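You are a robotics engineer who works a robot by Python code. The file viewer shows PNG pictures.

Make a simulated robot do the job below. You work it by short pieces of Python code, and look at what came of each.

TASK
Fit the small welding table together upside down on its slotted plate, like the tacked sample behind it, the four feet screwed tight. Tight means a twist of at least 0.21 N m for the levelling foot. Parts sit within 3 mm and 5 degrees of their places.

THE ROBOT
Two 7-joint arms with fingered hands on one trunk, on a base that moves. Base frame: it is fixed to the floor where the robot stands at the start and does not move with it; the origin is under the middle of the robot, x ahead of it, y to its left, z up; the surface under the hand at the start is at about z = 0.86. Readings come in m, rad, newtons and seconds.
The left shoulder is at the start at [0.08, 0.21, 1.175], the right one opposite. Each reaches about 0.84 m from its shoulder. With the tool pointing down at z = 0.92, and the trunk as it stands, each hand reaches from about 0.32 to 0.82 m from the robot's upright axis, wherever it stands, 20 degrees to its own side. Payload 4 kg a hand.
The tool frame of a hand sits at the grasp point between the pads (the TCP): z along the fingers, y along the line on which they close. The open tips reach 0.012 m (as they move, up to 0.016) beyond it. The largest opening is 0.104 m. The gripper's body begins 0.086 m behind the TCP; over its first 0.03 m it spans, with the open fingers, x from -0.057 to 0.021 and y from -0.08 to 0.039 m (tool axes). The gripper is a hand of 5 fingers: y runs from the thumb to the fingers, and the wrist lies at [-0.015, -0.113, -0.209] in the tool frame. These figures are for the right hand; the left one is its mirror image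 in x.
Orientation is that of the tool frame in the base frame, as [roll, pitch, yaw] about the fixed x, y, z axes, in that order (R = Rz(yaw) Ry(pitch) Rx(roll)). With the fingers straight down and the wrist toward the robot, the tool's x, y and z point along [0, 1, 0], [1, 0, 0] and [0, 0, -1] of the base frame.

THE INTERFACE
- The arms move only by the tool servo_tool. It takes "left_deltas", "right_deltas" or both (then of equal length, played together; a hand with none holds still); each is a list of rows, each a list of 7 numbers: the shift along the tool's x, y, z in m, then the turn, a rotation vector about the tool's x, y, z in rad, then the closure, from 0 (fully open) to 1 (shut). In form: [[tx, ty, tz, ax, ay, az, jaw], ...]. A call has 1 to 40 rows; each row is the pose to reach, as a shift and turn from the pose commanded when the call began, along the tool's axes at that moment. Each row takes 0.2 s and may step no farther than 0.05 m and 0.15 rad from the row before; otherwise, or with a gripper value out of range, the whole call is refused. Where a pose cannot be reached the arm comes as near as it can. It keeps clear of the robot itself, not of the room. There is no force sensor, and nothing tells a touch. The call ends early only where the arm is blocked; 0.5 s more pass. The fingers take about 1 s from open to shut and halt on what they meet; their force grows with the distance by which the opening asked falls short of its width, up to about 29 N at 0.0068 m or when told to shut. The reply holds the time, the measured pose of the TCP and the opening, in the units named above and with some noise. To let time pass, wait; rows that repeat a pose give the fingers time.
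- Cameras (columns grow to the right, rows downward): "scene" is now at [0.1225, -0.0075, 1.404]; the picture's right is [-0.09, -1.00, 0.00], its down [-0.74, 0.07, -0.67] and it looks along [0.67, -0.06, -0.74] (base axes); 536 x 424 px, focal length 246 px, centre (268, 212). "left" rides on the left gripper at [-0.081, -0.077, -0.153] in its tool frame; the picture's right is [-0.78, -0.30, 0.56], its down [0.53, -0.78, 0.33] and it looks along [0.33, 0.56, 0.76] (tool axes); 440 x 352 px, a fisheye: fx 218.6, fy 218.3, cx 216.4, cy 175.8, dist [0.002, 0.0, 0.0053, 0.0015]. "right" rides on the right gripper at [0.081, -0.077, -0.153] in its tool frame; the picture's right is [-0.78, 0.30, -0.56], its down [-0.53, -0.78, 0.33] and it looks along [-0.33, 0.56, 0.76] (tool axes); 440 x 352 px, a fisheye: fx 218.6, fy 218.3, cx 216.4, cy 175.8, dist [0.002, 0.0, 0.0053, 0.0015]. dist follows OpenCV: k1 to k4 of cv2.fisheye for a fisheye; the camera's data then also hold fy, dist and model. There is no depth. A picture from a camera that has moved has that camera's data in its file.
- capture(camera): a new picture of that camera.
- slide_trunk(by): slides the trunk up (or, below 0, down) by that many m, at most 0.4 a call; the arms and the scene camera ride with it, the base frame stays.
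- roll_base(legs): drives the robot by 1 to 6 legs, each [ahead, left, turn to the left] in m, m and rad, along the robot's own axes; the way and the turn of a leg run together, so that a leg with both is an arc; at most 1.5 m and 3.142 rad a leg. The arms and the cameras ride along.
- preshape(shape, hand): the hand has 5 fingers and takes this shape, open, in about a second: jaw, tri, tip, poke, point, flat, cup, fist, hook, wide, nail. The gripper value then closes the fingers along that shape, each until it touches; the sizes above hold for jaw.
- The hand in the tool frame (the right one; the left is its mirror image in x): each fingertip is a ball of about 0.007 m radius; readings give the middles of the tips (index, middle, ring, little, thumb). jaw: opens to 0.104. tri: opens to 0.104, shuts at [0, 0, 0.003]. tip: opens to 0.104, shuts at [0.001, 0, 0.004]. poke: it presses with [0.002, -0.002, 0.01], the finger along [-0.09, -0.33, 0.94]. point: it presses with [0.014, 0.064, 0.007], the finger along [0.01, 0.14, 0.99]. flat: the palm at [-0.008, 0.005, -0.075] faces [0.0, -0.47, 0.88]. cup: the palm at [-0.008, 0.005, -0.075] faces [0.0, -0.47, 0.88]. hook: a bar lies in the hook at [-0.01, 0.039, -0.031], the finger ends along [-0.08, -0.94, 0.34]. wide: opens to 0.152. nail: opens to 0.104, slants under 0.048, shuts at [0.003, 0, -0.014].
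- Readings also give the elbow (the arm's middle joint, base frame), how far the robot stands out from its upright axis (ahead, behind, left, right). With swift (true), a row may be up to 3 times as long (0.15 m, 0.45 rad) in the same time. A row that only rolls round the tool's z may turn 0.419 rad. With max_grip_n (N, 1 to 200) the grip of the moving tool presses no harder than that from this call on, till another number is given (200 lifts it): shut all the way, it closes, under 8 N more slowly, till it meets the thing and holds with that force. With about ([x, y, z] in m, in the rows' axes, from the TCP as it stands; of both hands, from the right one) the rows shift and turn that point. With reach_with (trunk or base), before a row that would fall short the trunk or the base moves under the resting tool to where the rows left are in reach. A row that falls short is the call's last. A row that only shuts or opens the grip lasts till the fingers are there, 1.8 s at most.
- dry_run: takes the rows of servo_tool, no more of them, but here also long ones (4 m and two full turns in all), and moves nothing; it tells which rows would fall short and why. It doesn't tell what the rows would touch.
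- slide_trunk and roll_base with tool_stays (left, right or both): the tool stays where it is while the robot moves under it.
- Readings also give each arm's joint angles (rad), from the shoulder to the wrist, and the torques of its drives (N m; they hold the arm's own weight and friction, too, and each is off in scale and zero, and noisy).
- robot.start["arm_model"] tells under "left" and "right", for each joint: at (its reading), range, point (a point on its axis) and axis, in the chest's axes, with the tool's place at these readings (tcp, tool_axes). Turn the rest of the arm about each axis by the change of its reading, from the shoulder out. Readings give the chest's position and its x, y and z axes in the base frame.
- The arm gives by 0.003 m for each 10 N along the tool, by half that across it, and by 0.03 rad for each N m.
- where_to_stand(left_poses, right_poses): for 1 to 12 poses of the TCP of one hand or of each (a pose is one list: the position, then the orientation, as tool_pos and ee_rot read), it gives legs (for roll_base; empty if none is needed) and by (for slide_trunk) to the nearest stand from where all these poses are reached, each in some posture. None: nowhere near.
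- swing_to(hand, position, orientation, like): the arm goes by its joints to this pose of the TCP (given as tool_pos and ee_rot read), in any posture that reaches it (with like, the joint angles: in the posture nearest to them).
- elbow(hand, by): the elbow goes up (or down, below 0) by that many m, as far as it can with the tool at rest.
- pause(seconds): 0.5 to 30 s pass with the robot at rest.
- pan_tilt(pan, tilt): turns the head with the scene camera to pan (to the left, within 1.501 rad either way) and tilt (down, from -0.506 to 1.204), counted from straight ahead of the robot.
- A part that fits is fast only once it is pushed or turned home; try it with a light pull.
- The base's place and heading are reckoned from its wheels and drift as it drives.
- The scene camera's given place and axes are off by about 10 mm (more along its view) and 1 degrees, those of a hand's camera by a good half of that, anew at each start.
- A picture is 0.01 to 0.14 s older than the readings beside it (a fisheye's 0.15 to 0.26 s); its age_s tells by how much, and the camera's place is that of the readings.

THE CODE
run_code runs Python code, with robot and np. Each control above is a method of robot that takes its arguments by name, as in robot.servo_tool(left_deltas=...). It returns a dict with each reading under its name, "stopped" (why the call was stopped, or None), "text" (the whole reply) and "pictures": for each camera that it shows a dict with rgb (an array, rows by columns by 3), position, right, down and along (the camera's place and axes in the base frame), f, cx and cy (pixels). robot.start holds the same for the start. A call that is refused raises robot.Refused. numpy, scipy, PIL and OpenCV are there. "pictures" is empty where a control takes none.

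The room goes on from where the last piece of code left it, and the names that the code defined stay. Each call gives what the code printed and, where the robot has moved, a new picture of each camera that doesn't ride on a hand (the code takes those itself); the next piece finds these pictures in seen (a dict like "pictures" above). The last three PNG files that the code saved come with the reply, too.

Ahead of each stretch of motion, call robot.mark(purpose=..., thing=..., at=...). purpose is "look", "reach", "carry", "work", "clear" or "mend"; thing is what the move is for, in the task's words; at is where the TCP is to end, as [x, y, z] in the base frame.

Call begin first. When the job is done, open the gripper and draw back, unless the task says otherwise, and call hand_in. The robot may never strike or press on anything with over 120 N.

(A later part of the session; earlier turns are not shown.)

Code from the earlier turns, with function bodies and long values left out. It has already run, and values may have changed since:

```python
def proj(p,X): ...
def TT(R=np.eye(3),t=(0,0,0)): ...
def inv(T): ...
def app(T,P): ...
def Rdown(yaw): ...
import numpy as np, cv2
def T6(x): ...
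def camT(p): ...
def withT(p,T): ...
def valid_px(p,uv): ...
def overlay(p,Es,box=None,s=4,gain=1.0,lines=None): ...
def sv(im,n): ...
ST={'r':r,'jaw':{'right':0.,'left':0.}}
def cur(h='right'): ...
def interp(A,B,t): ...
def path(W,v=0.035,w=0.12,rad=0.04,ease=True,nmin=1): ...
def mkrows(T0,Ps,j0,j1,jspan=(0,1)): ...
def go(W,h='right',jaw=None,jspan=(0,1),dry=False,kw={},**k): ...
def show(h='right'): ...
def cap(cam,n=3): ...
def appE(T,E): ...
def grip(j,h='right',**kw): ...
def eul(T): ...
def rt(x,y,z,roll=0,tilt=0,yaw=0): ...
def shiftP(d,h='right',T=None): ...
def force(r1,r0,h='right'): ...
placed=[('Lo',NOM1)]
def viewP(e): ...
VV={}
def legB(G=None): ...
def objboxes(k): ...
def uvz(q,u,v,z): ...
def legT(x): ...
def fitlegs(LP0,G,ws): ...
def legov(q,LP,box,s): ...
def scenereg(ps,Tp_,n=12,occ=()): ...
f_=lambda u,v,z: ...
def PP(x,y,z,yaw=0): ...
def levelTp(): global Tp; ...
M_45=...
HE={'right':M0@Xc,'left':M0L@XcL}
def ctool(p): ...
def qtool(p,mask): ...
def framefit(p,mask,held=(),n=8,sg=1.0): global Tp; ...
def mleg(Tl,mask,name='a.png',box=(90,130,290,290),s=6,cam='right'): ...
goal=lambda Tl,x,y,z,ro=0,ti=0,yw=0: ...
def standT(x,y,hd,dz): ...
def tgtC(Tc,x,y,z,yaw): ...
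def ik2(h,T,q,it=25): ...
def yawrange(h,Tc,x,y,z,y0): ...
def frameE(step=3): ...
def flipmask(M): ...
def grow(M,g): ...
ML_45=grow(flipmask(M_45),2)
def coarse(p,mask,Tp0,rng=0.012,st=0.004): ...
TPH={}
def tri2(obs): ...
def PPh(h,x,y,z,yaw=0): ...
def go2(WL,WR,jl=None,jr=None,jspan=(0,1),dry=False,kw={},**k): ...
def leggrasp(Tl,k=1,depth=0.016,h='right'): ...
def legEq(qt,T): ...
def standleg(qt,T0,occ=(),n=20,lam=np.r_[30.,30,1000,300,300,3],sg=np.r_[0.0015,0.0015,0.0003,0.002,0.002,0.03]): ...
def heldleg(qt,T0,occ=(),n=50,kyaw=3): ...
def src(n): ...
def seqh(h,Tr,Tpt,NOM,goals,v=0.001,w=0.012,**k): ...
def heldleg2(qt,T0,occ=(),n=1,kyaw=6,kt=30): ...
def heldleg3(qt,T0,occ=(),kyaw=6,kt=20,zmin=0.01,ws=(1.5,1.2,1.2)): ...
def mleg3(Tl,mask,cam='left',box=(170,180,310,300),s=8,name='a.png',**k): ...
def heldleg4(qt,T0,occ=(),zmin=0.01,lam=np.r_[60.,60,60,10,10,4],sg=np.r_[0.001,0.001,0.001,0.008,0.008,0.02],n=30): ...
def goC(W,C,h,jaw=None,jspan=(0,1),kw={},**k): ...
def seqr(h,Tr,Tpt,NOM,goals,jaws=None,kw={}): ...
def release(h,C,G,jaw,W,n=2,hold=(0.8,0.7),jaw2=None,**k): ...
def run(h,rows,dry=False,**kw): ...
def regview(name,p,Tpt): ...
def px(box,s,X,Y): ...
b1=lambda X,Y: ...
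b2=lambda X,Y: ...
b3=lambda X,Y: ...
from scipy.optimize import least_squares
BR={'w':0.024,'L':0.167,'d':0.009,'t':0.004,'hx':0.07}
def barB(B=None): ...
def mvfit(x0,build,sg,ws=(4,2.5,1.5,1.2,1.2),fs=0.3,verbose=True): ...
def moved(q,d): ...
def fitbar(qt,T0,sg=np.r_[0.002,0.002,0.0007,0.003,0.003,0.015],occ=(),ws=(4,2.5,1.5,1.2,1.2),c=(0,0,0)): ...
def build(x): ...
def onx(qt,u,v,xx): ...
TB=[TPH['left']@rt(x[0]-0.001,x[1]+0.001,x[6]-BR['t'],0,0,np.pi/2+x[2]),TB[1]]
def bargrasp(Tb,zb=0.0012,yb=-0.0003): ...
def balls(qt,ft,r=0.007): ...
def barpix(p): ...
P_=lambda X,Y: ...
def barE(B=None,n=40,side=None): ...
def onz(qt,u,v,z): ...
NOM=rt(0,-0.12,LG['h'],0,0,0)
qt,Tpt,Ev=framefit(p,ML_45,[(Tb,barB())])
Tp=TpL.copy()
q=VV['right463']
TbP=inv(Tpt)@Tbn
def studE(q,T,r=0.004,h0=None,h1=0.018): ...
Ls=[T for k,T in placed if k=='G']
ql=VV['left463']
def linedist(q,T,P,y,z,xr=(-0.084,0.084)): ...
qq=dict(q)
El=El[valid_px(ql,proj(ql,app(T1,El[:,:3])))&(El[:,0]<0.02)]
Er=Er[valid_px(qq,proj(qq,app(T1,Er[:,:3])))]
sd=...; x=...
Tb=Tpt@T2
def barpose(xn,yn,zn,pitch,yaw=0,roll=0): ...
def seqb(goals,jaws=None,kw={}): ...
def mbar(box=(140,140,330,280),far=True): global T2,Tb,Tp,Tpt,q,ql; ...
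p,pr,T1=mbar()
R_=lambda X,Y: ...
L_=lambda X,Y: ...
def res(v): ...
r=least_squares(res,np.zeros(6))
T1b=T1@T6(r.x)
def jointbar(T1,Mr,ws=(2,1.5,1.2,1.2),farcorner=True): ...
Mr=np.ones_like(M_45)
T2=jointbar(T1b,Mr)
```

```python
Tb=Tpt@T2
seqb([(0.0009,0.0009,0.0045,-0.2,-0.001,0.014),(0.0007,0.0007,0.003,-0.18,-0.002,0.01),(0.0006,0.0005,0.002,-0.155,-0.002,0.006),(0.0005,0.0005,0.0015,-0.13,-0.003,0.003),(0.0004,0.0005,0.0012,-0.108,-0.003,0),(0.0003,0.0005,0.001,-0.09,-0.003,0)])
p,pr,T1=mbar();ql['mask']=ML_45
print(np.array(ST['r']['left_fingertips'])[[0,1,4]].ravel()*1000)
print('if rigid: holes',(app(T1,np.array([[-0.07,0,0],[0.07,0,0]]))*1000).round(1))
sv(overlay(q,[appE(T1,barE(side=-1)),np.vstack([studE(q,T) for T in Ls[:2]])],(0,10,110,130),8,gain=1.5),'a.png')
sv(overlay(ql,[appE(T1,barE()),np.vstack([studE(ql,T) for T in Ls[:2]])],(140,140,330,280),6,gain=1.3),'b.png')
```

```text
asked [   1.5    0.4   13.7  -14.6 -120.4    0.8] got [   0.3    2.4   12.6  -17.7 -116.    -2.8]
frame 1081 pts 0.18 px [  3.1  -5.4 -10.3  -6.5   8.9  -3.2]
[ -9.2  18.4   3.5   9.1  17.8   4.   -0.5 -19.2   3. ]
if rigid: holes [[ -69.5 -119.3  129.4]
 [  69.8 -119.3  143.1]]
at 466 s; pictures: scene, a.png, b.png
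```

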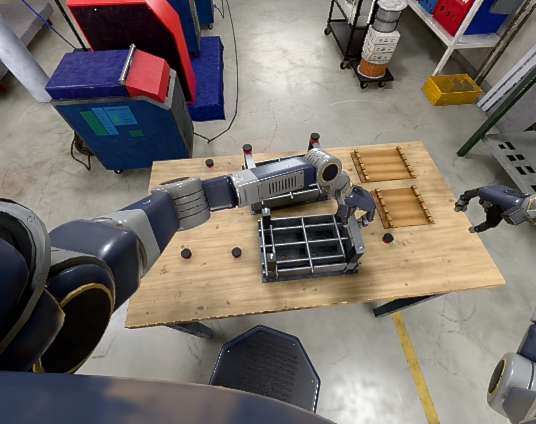

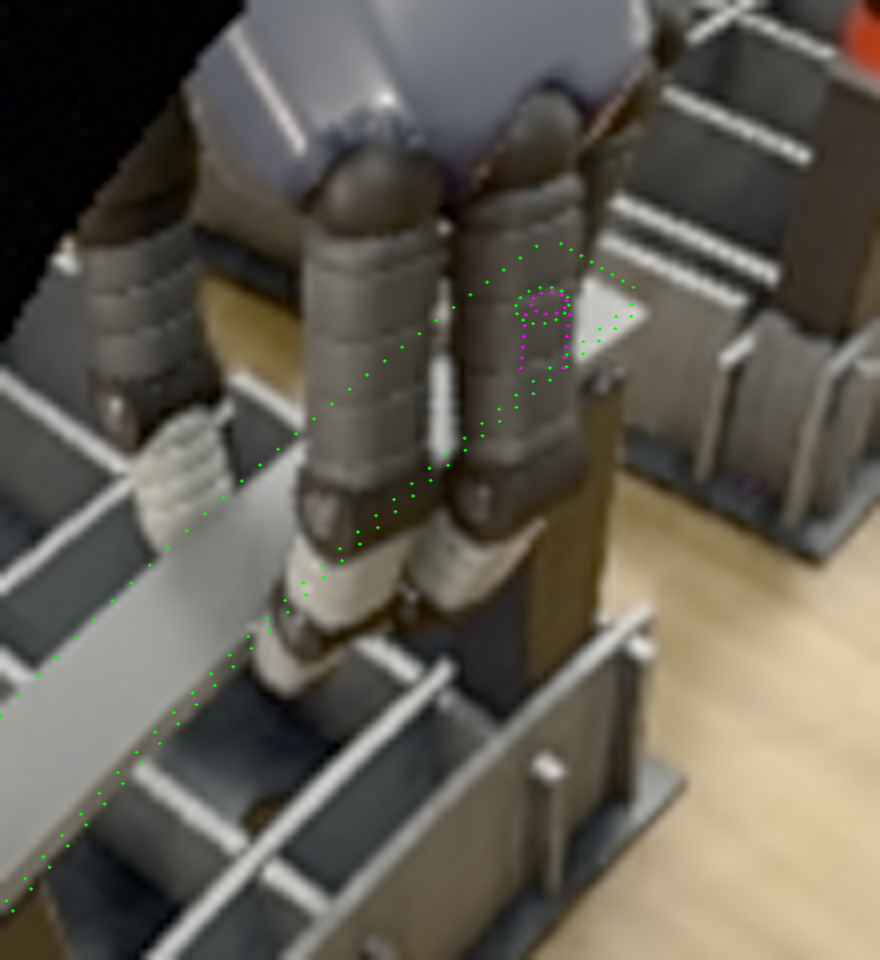

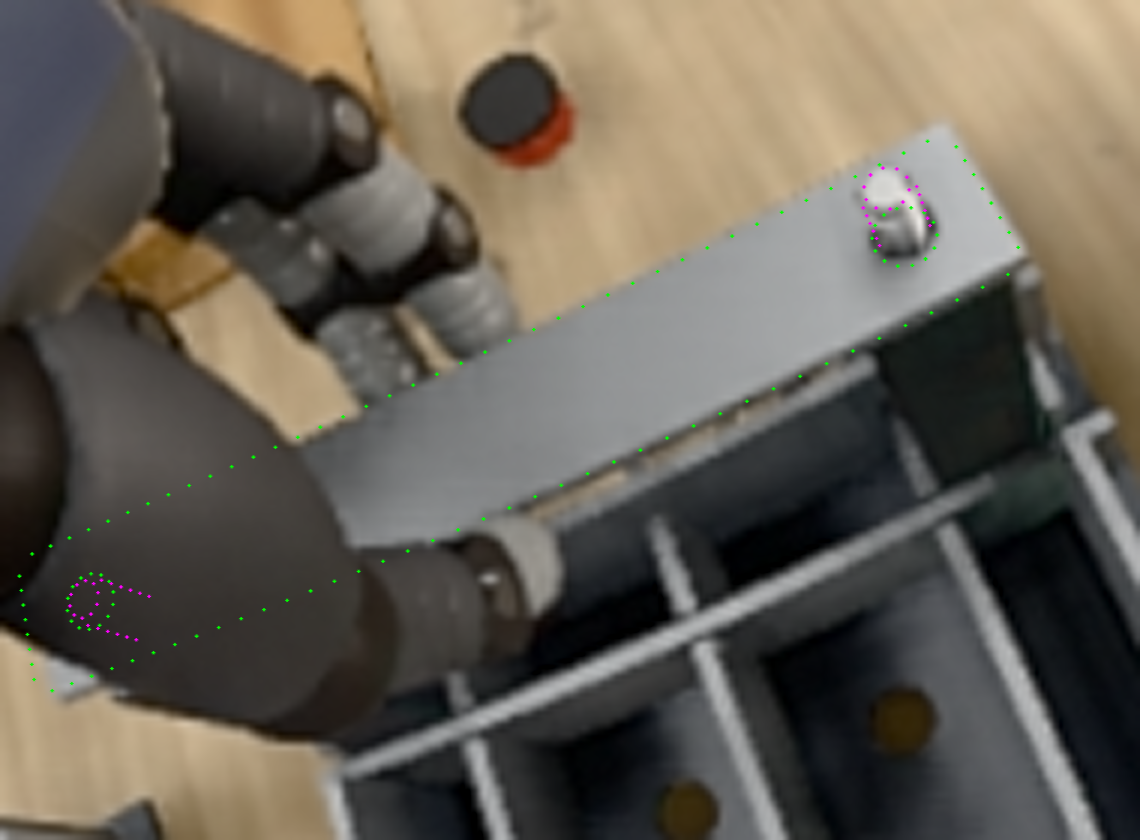

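```python
A=cur('left')
G=shiftP((0,-0.0003,-0.0065),'left',A)
up=Tp@TT(Rdown(-np.pi/2+0.1),(0.0,-0.115,0.175))
robot.mark(purpose='carry',thing='bar',at=list(G[:3,3]))
Ps=path([A,G],v=0.0025);n=len(Ps)
rows=mkrows(A,Ps+[G,G,G],1.0,1.0)
for r_,j in zip(rows[n:],(0.72,0.63,0.62)): r_[6]=j
run('left',rows)
robot.mark(purpose='clear',thing='bar',at=list(up[:3,3]))
go([shiftP((0,0,0.02),'left',G),up],'left',v=0.015,w=0.07,rad=0.01)
placedB=[NOM.copy()]
p=cap('left',5);pr=cap('right',5);Tb=inv(cur('left'))@Tp@NOM
qt,Tpt,Ev=framefit(p,ML_45,[(Tb,barB())]);ql=withT(p,inv(Tpt)@HE['left']);q=withT(pr,camT(VV['right463']))
sv(overlay(q,[appE(NOM,barE(side=-1)),np.vstack([studE(q,T) for T in Ls[:2]])],(0,10,110,130),8,gain=1.5),'a.png')
sv(overlay(ql,[appE(NOM,barE()),np.vstack([studE(ql,T) for T in Ls[:2]])],(150,150,340,290),6,gain=1.3),'b.png')
```

```text
off target (tool axes) [ 0.0021  0.0013  0.001  -0.      0.0054  0.0044]
frame 1152 pts 0.18 px [ 4.7 -4.3 -6.2 -6.   2.9 -2.8]
at 470 s; pictures: scene, a.png, b.png
```

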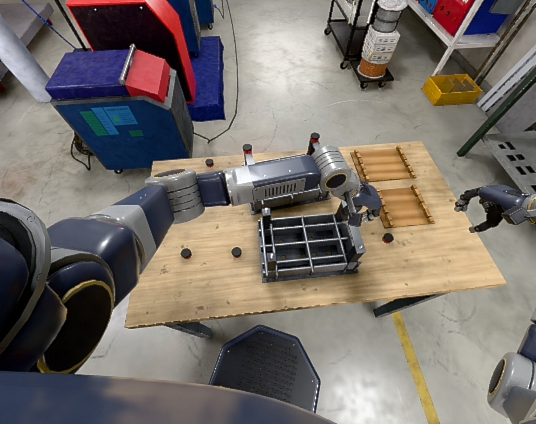

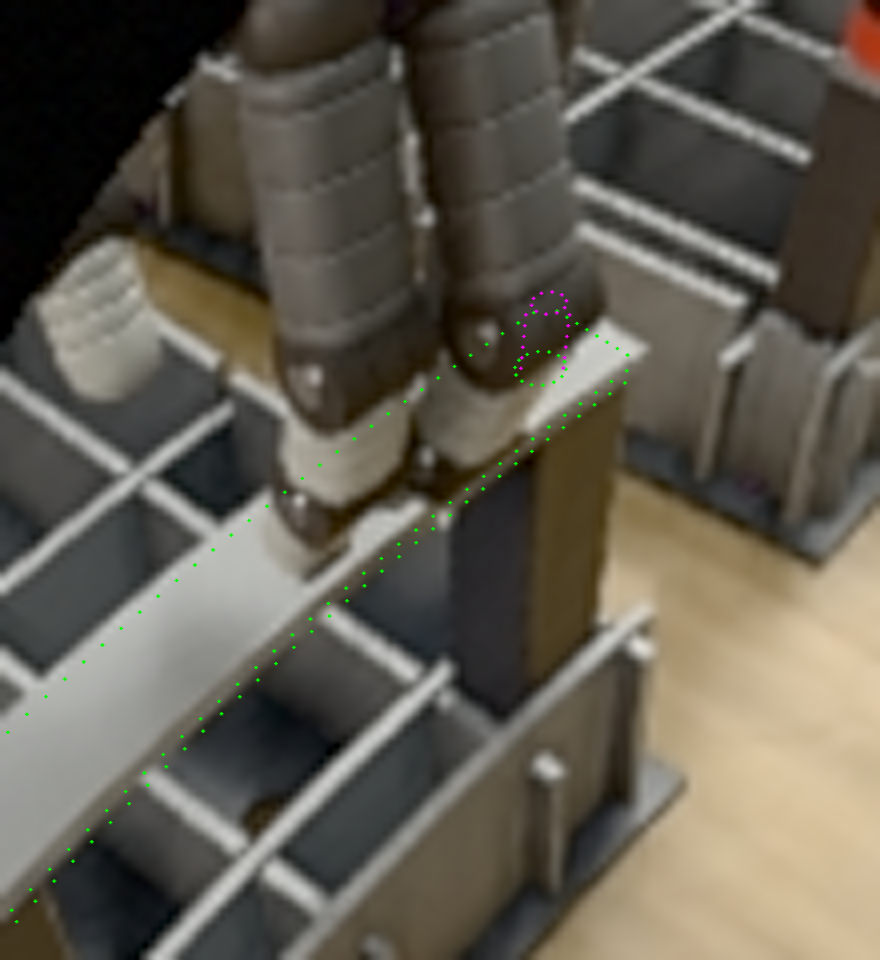

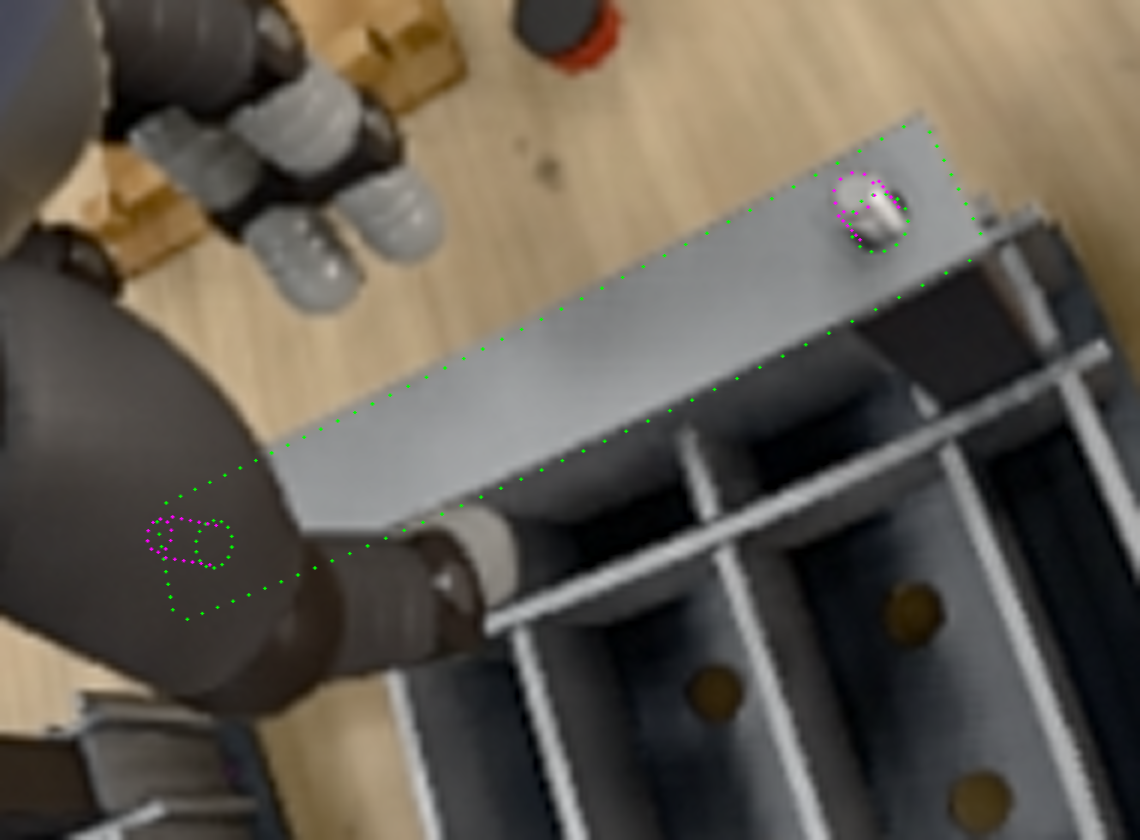

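```python
placed.append(('B',NOM@rt(0,0,0.001)))
Gg=bargrasp(TB[1],zb=0.0002,yb=-0.0005)@T6(np.r_[0,0,0,-0.02,0,0])
robot.mark(purpose='reach',thing='bar',at=list(Gg[:3,3]))
W=[PPh('left',0.04,0.05,0.2,-1.0),PPh('left',0.19,0.28,0.185,-0.1),shiftP((-0.004,0,0.07),'left',Gg),shiftP((0,0,0.022),'left',Gg)]
print(go(W,'left',dry=True,v=0.033,rad=0.05)[:30])
go(W,'left',jaw=0.66,v=0.033,rad=0.05)
show('left');print(np.array(ST['r']['left_fingertips'])[[0,1,4]].ravel()*1000)
p=cap('left',5);qt=qtool(p,ML_45)
Tb,Eb=fitbar(qt,inv(ctool(p))@TB[1],sg=np.r_[0.003,0.003,0.0015,0.004,0.004,0.015],ws=(6,4,2.5,1.5,1.2,1.2))
print('bar in tool',eul(Tb))
sv(overlay(qt,[Eb],(160,110,330,270),6,gain=1.1),'a.png')
```

```text
every row is in reach
left fin
off target (tool axes) [ 0.     -0.0042 -0.0003  0.0038 -0.0026 -0.0066]
left P: [279.1 297.3  29.2] rpy [-0.29 -1.07  0.57] open 35.4 q [ 0.89  0.7  -1.24  0.93  0.28 -0.69  0.66] tau [ 0.3 12.8  3.5  4.6 -0.3  0.6  0.1] elbow [-0.1   0.44  0.31] t 474.7
[ -9.5  24.8   4.6   8.7  24.9   4.2   0.  -25.6   2.7]
72 pts 0.16 px
bar moved [  0.8  -2.7  -2.1   1.5  -1.5 -13.3] sd [0.1 0.4 0.8 3.9 3.9 2.8]
bar in tool [   -0.6     4.8    22.4   -22.3  3139.7 -3126.2]
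at 475 s; pictures: scene, a.png
```

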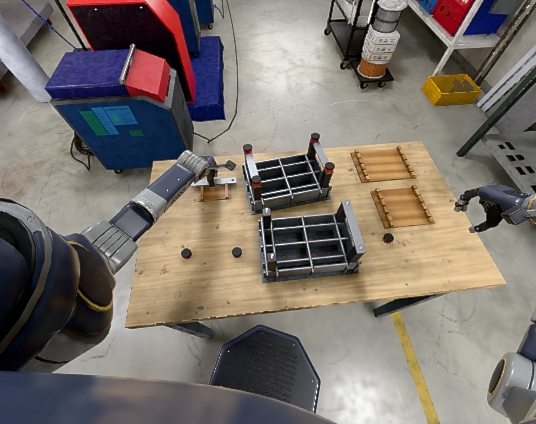

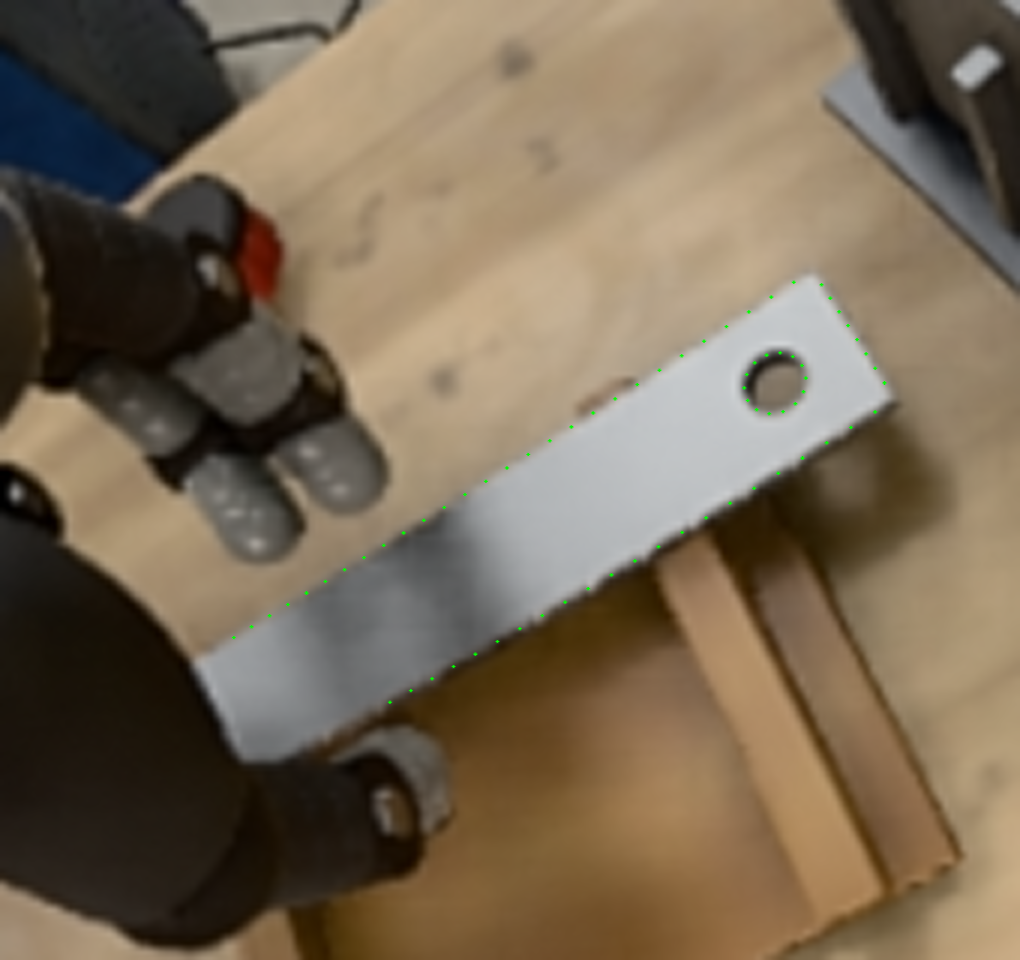

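```python
A=cur('left');Gg=A@bargrasp(Tb,zb=0.0000,yb=-0.0005)@T6(np.r_[0,0,0,-0.02,0,0]);Tw=A@Tb;r0=ST['r']
Ps=path([A,shiftP((0,0,0.014),'left',Gg),Gg],v=0.006,rad=0.004)
rows=mkrows(A,Ps,0.66,0.69,(0.5,1));run('left',rows)
print('F',force(ST['r'],r0,'left'),'off',eul(inv(Gg)@cur('left')))
p=cap('left',5);qt=qtool(p,ML_45)
Tb0,Eb=fitbar(qt,inv(cur('left'))@Tw,sg=np.r_[0.002,0.002,0.0015,0.004,0.004,0.01]);print('bar in tool before',eul(Tb0),np.array(ST['r']['left_fingertips'])[[0,1,4]].ravel()*1000)
sv(overlay(qt,[Eb],(160,110,330,270),6,gain=1.1),'a.png')
```

```text
F [-0.7 -0.2 -1.5] off [ 0.3  1.  -1.3 -0.3 -0.2  3.6]
68 pts 0.15 px
bar moved [ 1.7 -1.4 -1.4  1.5 -1.1 -3.2] sd [0.1 0.4 0.7 3.9 3.8 2.9]
bar in tool before [   1.4   -0.1    2.7  -21.8 3140.3 3141.3] [ -9.5  24.8   4.6   9.5  23.8   3.8   0.3 -24.4   3.3]
at 476 s; pictures: scene, a.png
```

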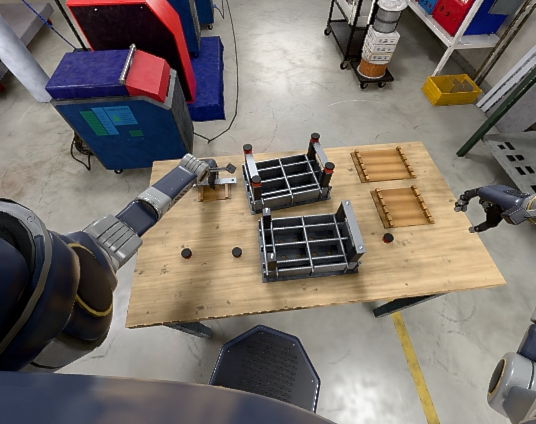

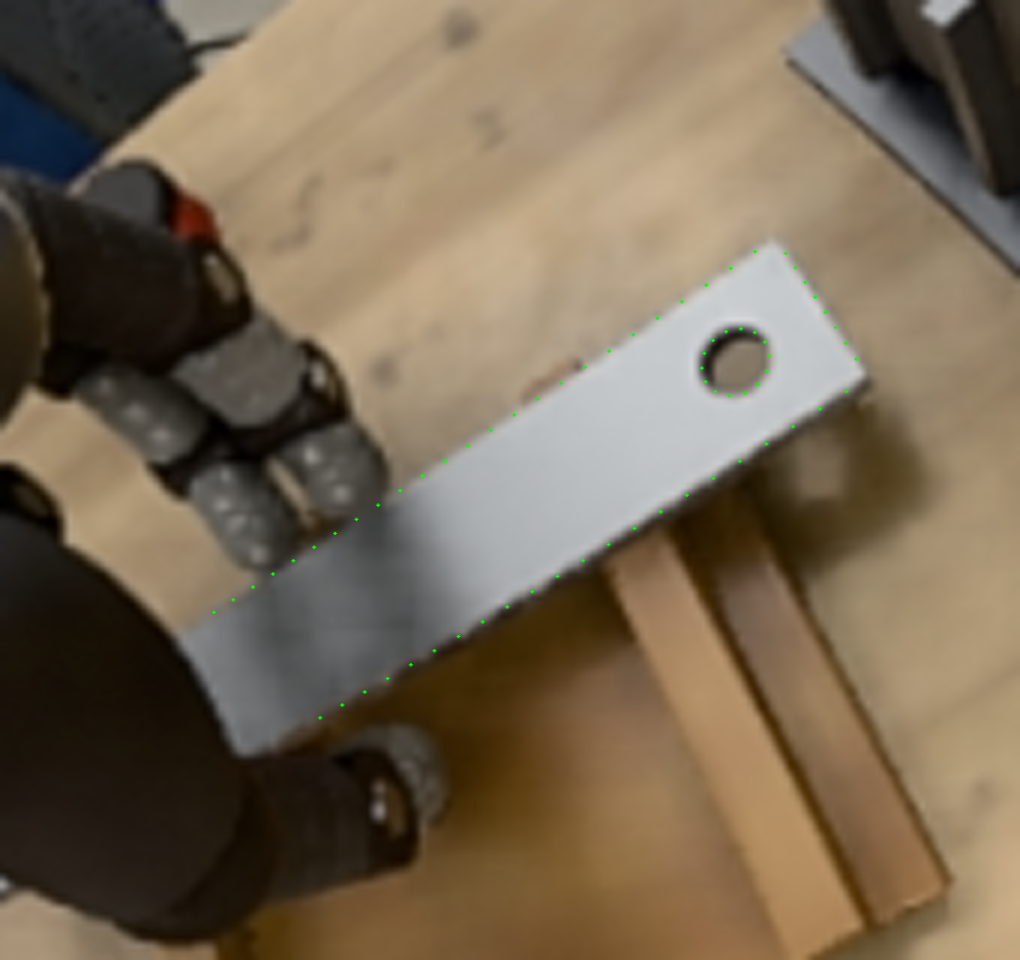

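```python
A=cur('left');Tw=A@Tb0;r0=ST['r']
run('left',[[0.0005,0.0002,0.0018,0,0,0,0.69],[0.0008,0.0003,0.0027,0,0,0,0.69]])
print('F',force(ST['r'],r0,'left'),'got',eul(inv(A)@cur('left')),np.array(ST['r']['left_fingertips'])[[0,1,4]].ravel()*1000)
p=cap('left',4);qt=qtool(p,ML_45)
Tb0,Eb=fitbar(qt,inv(cur('left'))@Tw,sg=np.r_[0.002,0.002,0.001,0.004,0.004,0.01]);print('bar in tool before',eul(Tb0))
r=grip(1.0,'left',max_grip_n=2)
print(ST['r']['time'],np.array(ST['r']['left_fingertips'])[[0,1,4]].ravel()*1000,ST['r']['left_gripper_width'])
p=cap('left',4);qt=qtool(p,ML_45)
Tb,Eb=fitbar(qt,Tb0,sg=np.r_[0.002,0.002,0.001,0.04,0.01,0.02])
print('bar in tool',eul(Tb))
sv(overlay(qt,[Eb,balls(qt,np.array(ST['r']['left_fingertips'])[[0,1,4]])],(160,110,330,270),6,gain=1.1),'a.png')
```

```text
F [ 2.5 -0.1 -6.8] got [ 0.4 -1.4 -1.1  2.  -2.   1. ] [ -9.5  24.8   4.6   9.5  23.8   3.8  -0.5 -25.3   3.2]
68 pts 0.15 px
bar moved [ 0.6  1.1  0.2  0.   0.1 -0. ] sd [0.1 0.4 0.6 3.8 3.8 2.9]
bar in tool before [   1.6    0.2    3.6  -19.8 3138.4 3140.3]
478.1 [ -9.1  14.    4.2   9.1  14.    3.9   0.6 -24.    3.3] 0.019
25 pts 0.25 px
bar moved [ 0.4 -1.4  0.2 10.7  2.5  7.7] sd [ 0.1  0.7  0.9 26.1  9.4  9.4]
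bar in tool [   2.     1.6    3.4  -30.5 3140.7 3132.6]
at 478 s; pictures: scene, a.png
```

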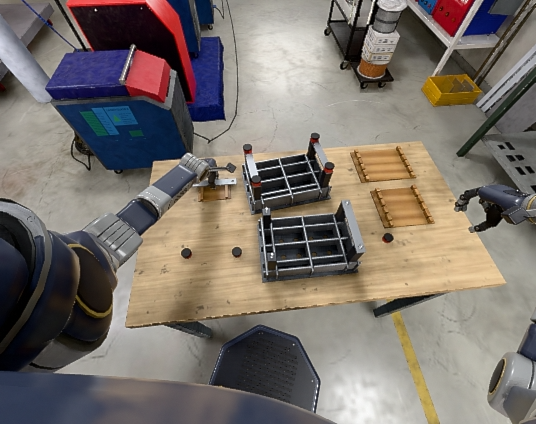

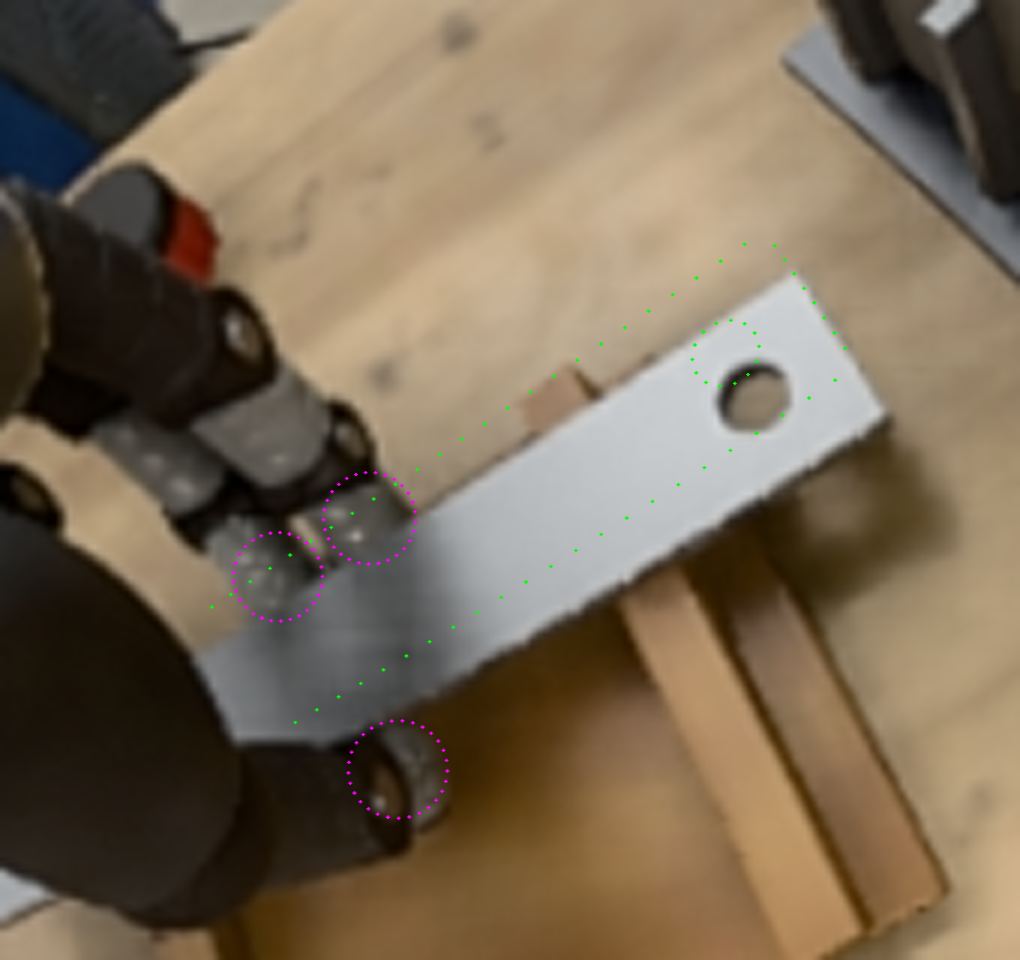

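```python
Tb1,Eb=fitbar(qt,TT(t=(0,-0.0055,0))@Tb0,sg=np.r_[0.002,0.002,0.001,0.004,0.004,0.02]);print('bar in tool',eul(Tb1))
A=cur('left');Tw=A@Tb1;r1=ST['r'];dy=Tb1[1,3]+0.0005
robot.mark(purpose='mend',thing='bar',at=list(A[:3,3]))
run('left',[[0,0,-0.0036,0,0,0,0.70],[0,dy*0.6,-0.0036,0,0,0,0.69],[0,dy,-0.0034,0,0,0,0.69]])
print('F vs free',force(ST['r'],r0,'left'),'got',eul(inv(A)@cur('left')),np.array(ST['r']['left_fingertips'])[[0,1,4]].ravel()*1000)
p=cap('left',4);qt=qtool(p,ML_45)
Tb0,Eb=fitbar(qt,inv(cur('left'))@Tw,sg=np.r_[0.002,0.002,0.001,0.004,0.004,0.01]);print('bar in tool before',eul(Tb0))
sv(overlay(qt,[Eb,balls(qt,np.array(ST['r']['left_fingertips'])[[0,1,4]])],(160,110,330,270),6,gain=1.1),'a.png')
```

```text
64 pts 0.17 px
bar moved [ 0.4 -0.3  0.   0.2 -0.2 -8.3] sd [0.1 0.3 0.6 3.9 3.9 3.2]
bar in tool [    2.     -5.      3.6   -20.   3138.3 -3134.6]
F vs free [-1.2  0.3 -0.5] got [ 2.  -2.4 -0.5 -7.   2.  -2. ] [ -9.7  23.5   4.5   9.   23.    3.3   1.7 -27.4   2.8]
67 pts 0.12 px
bar moved [ 1.1 -1.8  0.6 -0.1  0.4  2.3] sd [0.1 0.4 0.6 3.8 3.8 3. ]
bar in tool before [    1.1    -0.8     3.6   -26.9  3140.7 -3135. ]
at 479 s; pictures: scene, a.png
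```

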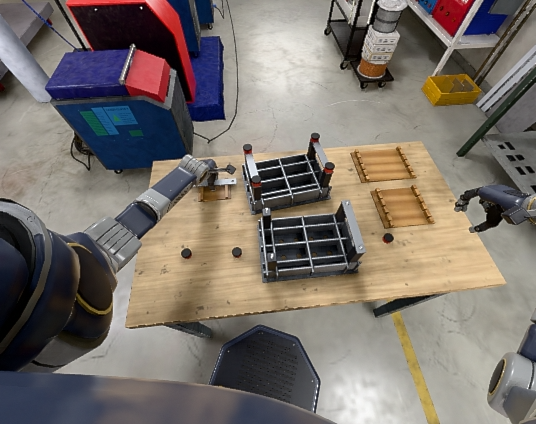

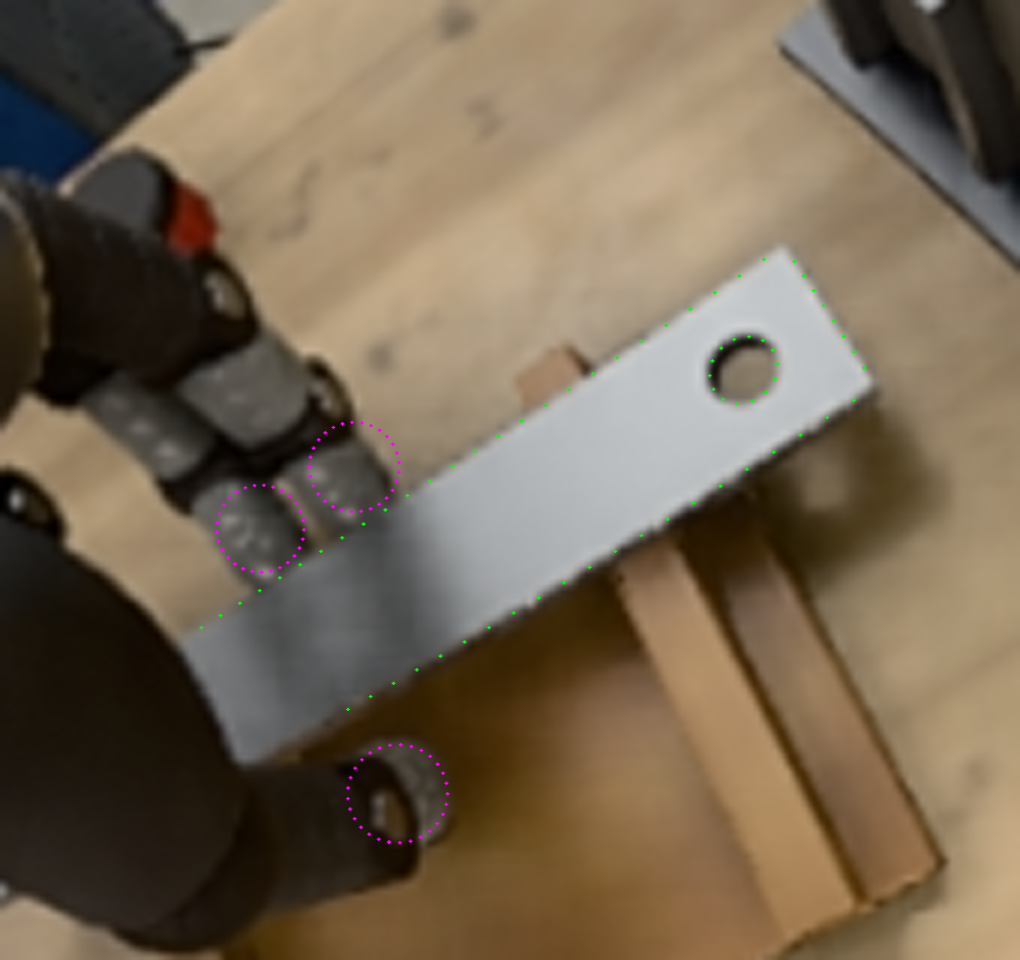

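```python
r=grip(1.0,'left',max_grip_n=3)
print(ST['r']['time'],np.array(ST['r']['left_fingertips'])[[0,1,4]].ravel()*1000,ST['r']['left_gripper_width'])
ft=np.array(ST['r']['left_fingertips']);yc=((ft[0,1]+ft[1,1])/2+ft[4,1])/2
p=cap('left',4);qt=qtool(p,ML_45)
T_=Tb0.copy();T_[1,3]=yc+0.0005
Tb,Eb=fitbar(qt,T_,sg=np.r_[0.002,0.002,0.001,0.02,0.01,0.02]);print('bar in tool',eul(Tb))
ims=[overlay(qt,[Eb],(175,135,315,245),4,gain=1.3)]
if abs(yc)<0.004 and 0.034<(ft[0,1]+ft[1,1])/2-ft[4,1]<0.040:
    A=cur('left');robot.mark(purpose='carry',thing='bar',at=list(PPh('left',0,0.12,0.131,-np.pi/2)[:3,3]))
    go([shiftP((0,0,0.014),'left',A)],'left',v=0.005)
    p=cap('left',3);qt,T,E=barpix(p);print((np.array(ST['r']['left_fingertips'])[[0,1,4]]*1000).ravel(),ST['r']['left_gripper_width'])
    ims.append(overlay(qt,[Eb],(175,135,315,245),4,gain=1.3))
sv(np.hstack(ims),'a.png')
```

```text
480.7 [ -9.3  14.2   4.4   8.5  13.7   3.7   0.9 -22.2   2.9] 0.0198
66 pts 0.17 px
bar moved [-0.2 -0.3  0.4 -9.4  0.5 -3.9] sd [ 0.1  0.5  0.8 11.7  8.5  4.9]
bar in tool [    0.9    -3.4     3.2   -17.5  3141.3 -3131.1]
at 481 s; pictures: scene, a.png
```

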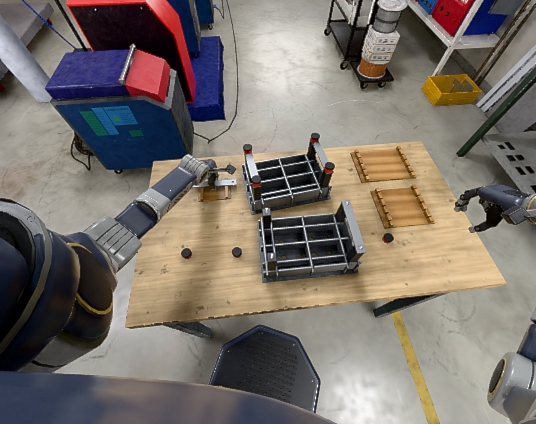

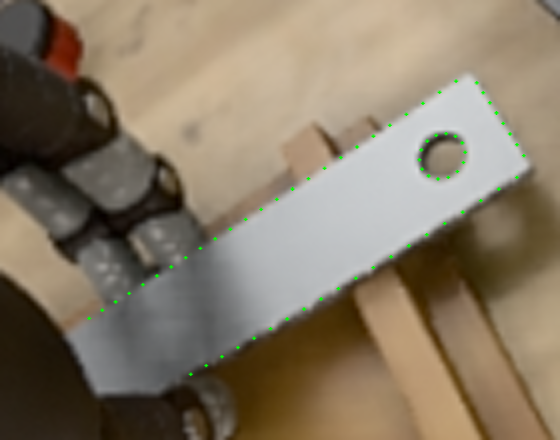

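```python
A=cur('left');robot.mark(purpose='carry',thing='bar',at=list(PPh('left',0,0.12,0.131,-np.pi/2)[:3,3]))
go([shiftP((0,0,0.016),'left',A)],'left',v=0.005)
p=cap('left',3);qt,T,E=barpix(p);print((np.array(ST['r']['left_fingertips'])[[0,1,4]]*1000).ravel(),ST['r']['left_gripper_width']);print(eul(T))
sv(overlay(qt,[Eb,E],(140,135,325,275),6,gain=1.3),'a.png')
```

```text
off target (tool axes) [ 0.0005  0.0004  0.0021 -0.006   0.004   0.0001]
63 pts 0.19 px
bar moved [-0.2  0.  -0.1 23.5  4.6 16.2] sd [ 0.1  0.4  0.8 13.7 15.2  7.9]
  px [163.9 247.9 284.5 172.1 220.3 228.2 212.4 205.2] t 482.2
[ -9.3  14.2   4.4   8.5  13.7   3.7   0.9 -22.2   2.9] 0.0192
[    0.7    -3.4     3.3   -41.1 -3137.7  3135.9]
at 482 s; pictures: scene, a.png
```

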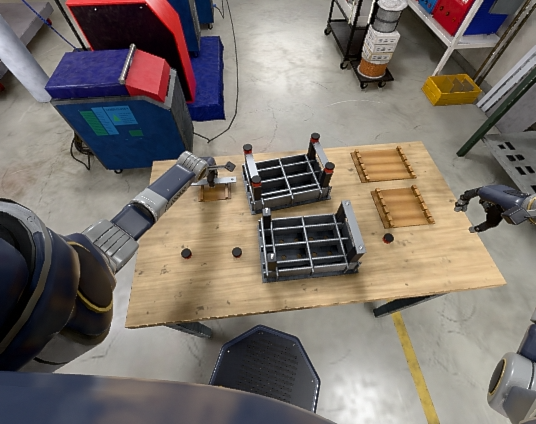

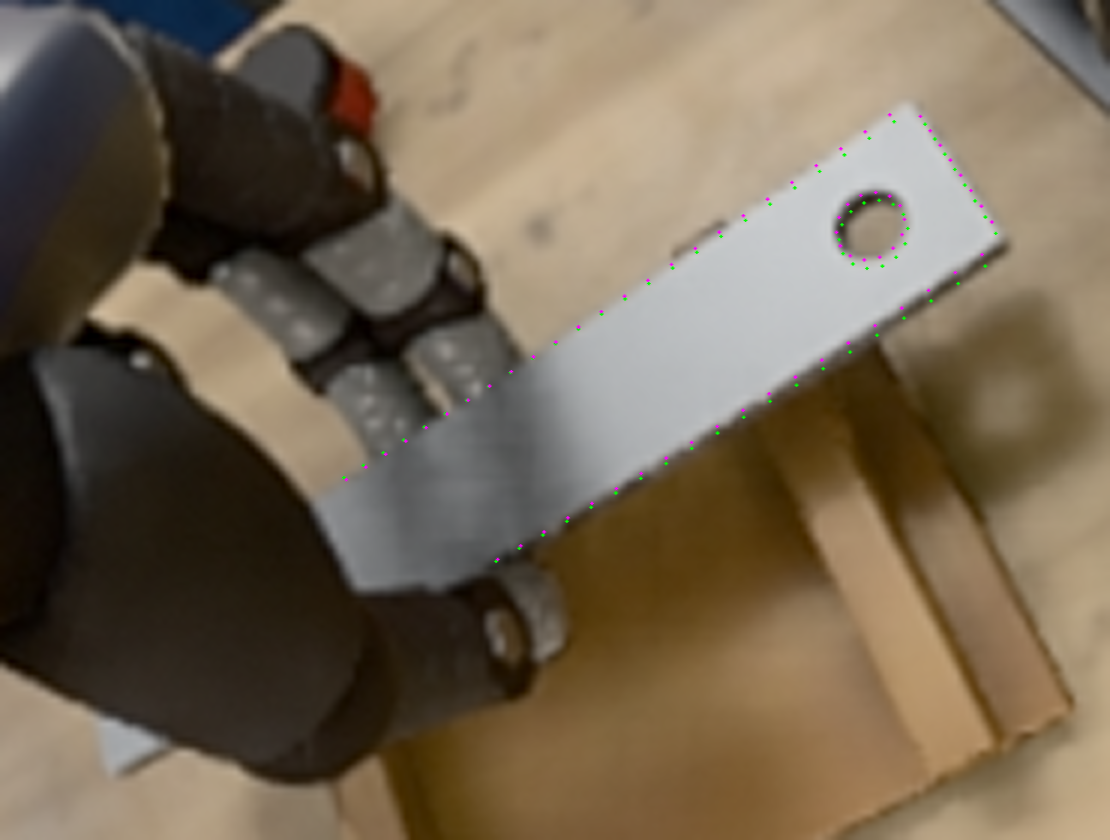

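```python
Tb=T.copy();Tb[:3,:3]=interp(Tb,Tb0,0.5)[:3,:3]
ML_bar=ML_45.copy();ML_bar[252:270,150:170]=False
A=cur('left')
M=PPh('left',0.16,0.285,0.178,-0.4)@T6(np.r_[0,0,0,-0.03,0,0])
W=[shiftP((0,0,0.06),'left',A),M]
go(W,'left',v=0.018,w=0.06,rad=0.04)
p=cap('left',3);qt,T,E=barpix(p);print((np.array(ST['r']['left_fingertips'])[[0,1,4]]*1000).ravel(),ST['r']['left_gripper_width'])
show('left');print(eul(T))
sv(overlay(qt,[Eb,appE(T,barE())],(140,135,325,275),6,gain=1.3),'a.png')
```

```text
off target (tool axes) [-0.0022  0.0004  0.0004 -0.0015  0.0042 -0.002 ]
24 pts 0.24 px
bar moved [ 1.3  1.5 -0.8 -0.1 39.  14.9] sd [ 0.3  0.5  0.9 26.7 24.4 13.9]
  px [165.8 250.6 282.8 173.2 220.3 230.6 212.1 207.6] t 485.5
[-9.1  2.6  4.   9.5  2.8  4.3  0.1 -6.3  2.8] 0.0
left P: [154.1 280.5 173.3] rpy [  0.17  -1.98 -22.7 ] open 0.0 q [ 1.5   0.66 -1.53  1.78  0.55 -1.09  0.18] tau [ 0.3  7.3  4.1  5.2 -0.3  0.6  0.2] elbow [-0.2   0.51  0.31] t 485.5
[    1.9    -4.9     4.1   -34.2 -3101.6  3127.1]
at 485 s; pictures: scene, a.png
```

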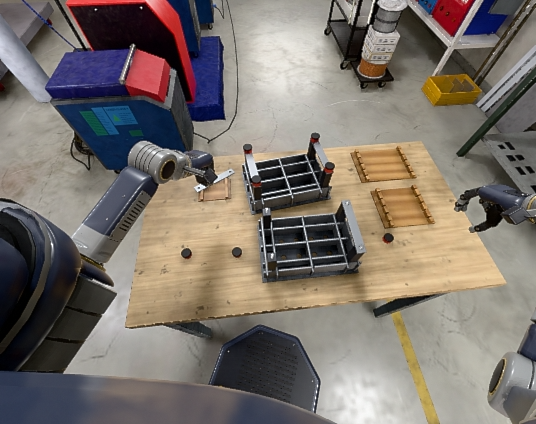

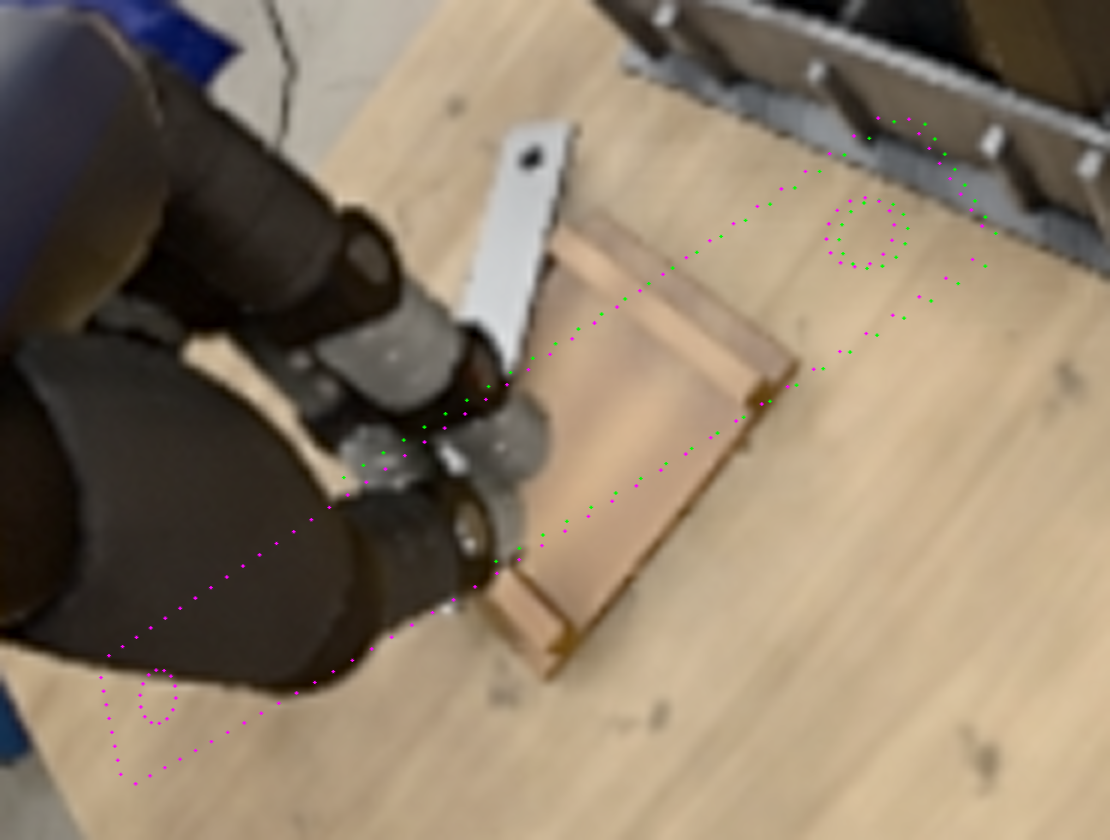

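```python
robot.mark(purpose='mend',thing='bar',at=list(cur('left')[:3,3]))
grip(0.5,'left')
p=cap('left',6);ps=cap('scene',6)
p['mask']=ML_45;q=withT(p,inv(TPH['left'])@ctool(p)@HE['left']);VV['left486']=q
sv(overlay(q,[],(170,130,300,270),8,gain=1.1),'a.png')
sv(cv2.resize(ps['rgb'][150:220,170:260],None,fx=11,fy=11,interpolation=cv2.INTER_CUBIC),'b.png')
```

```text
at 487 s; pictures: scene, a.png, b.png
```

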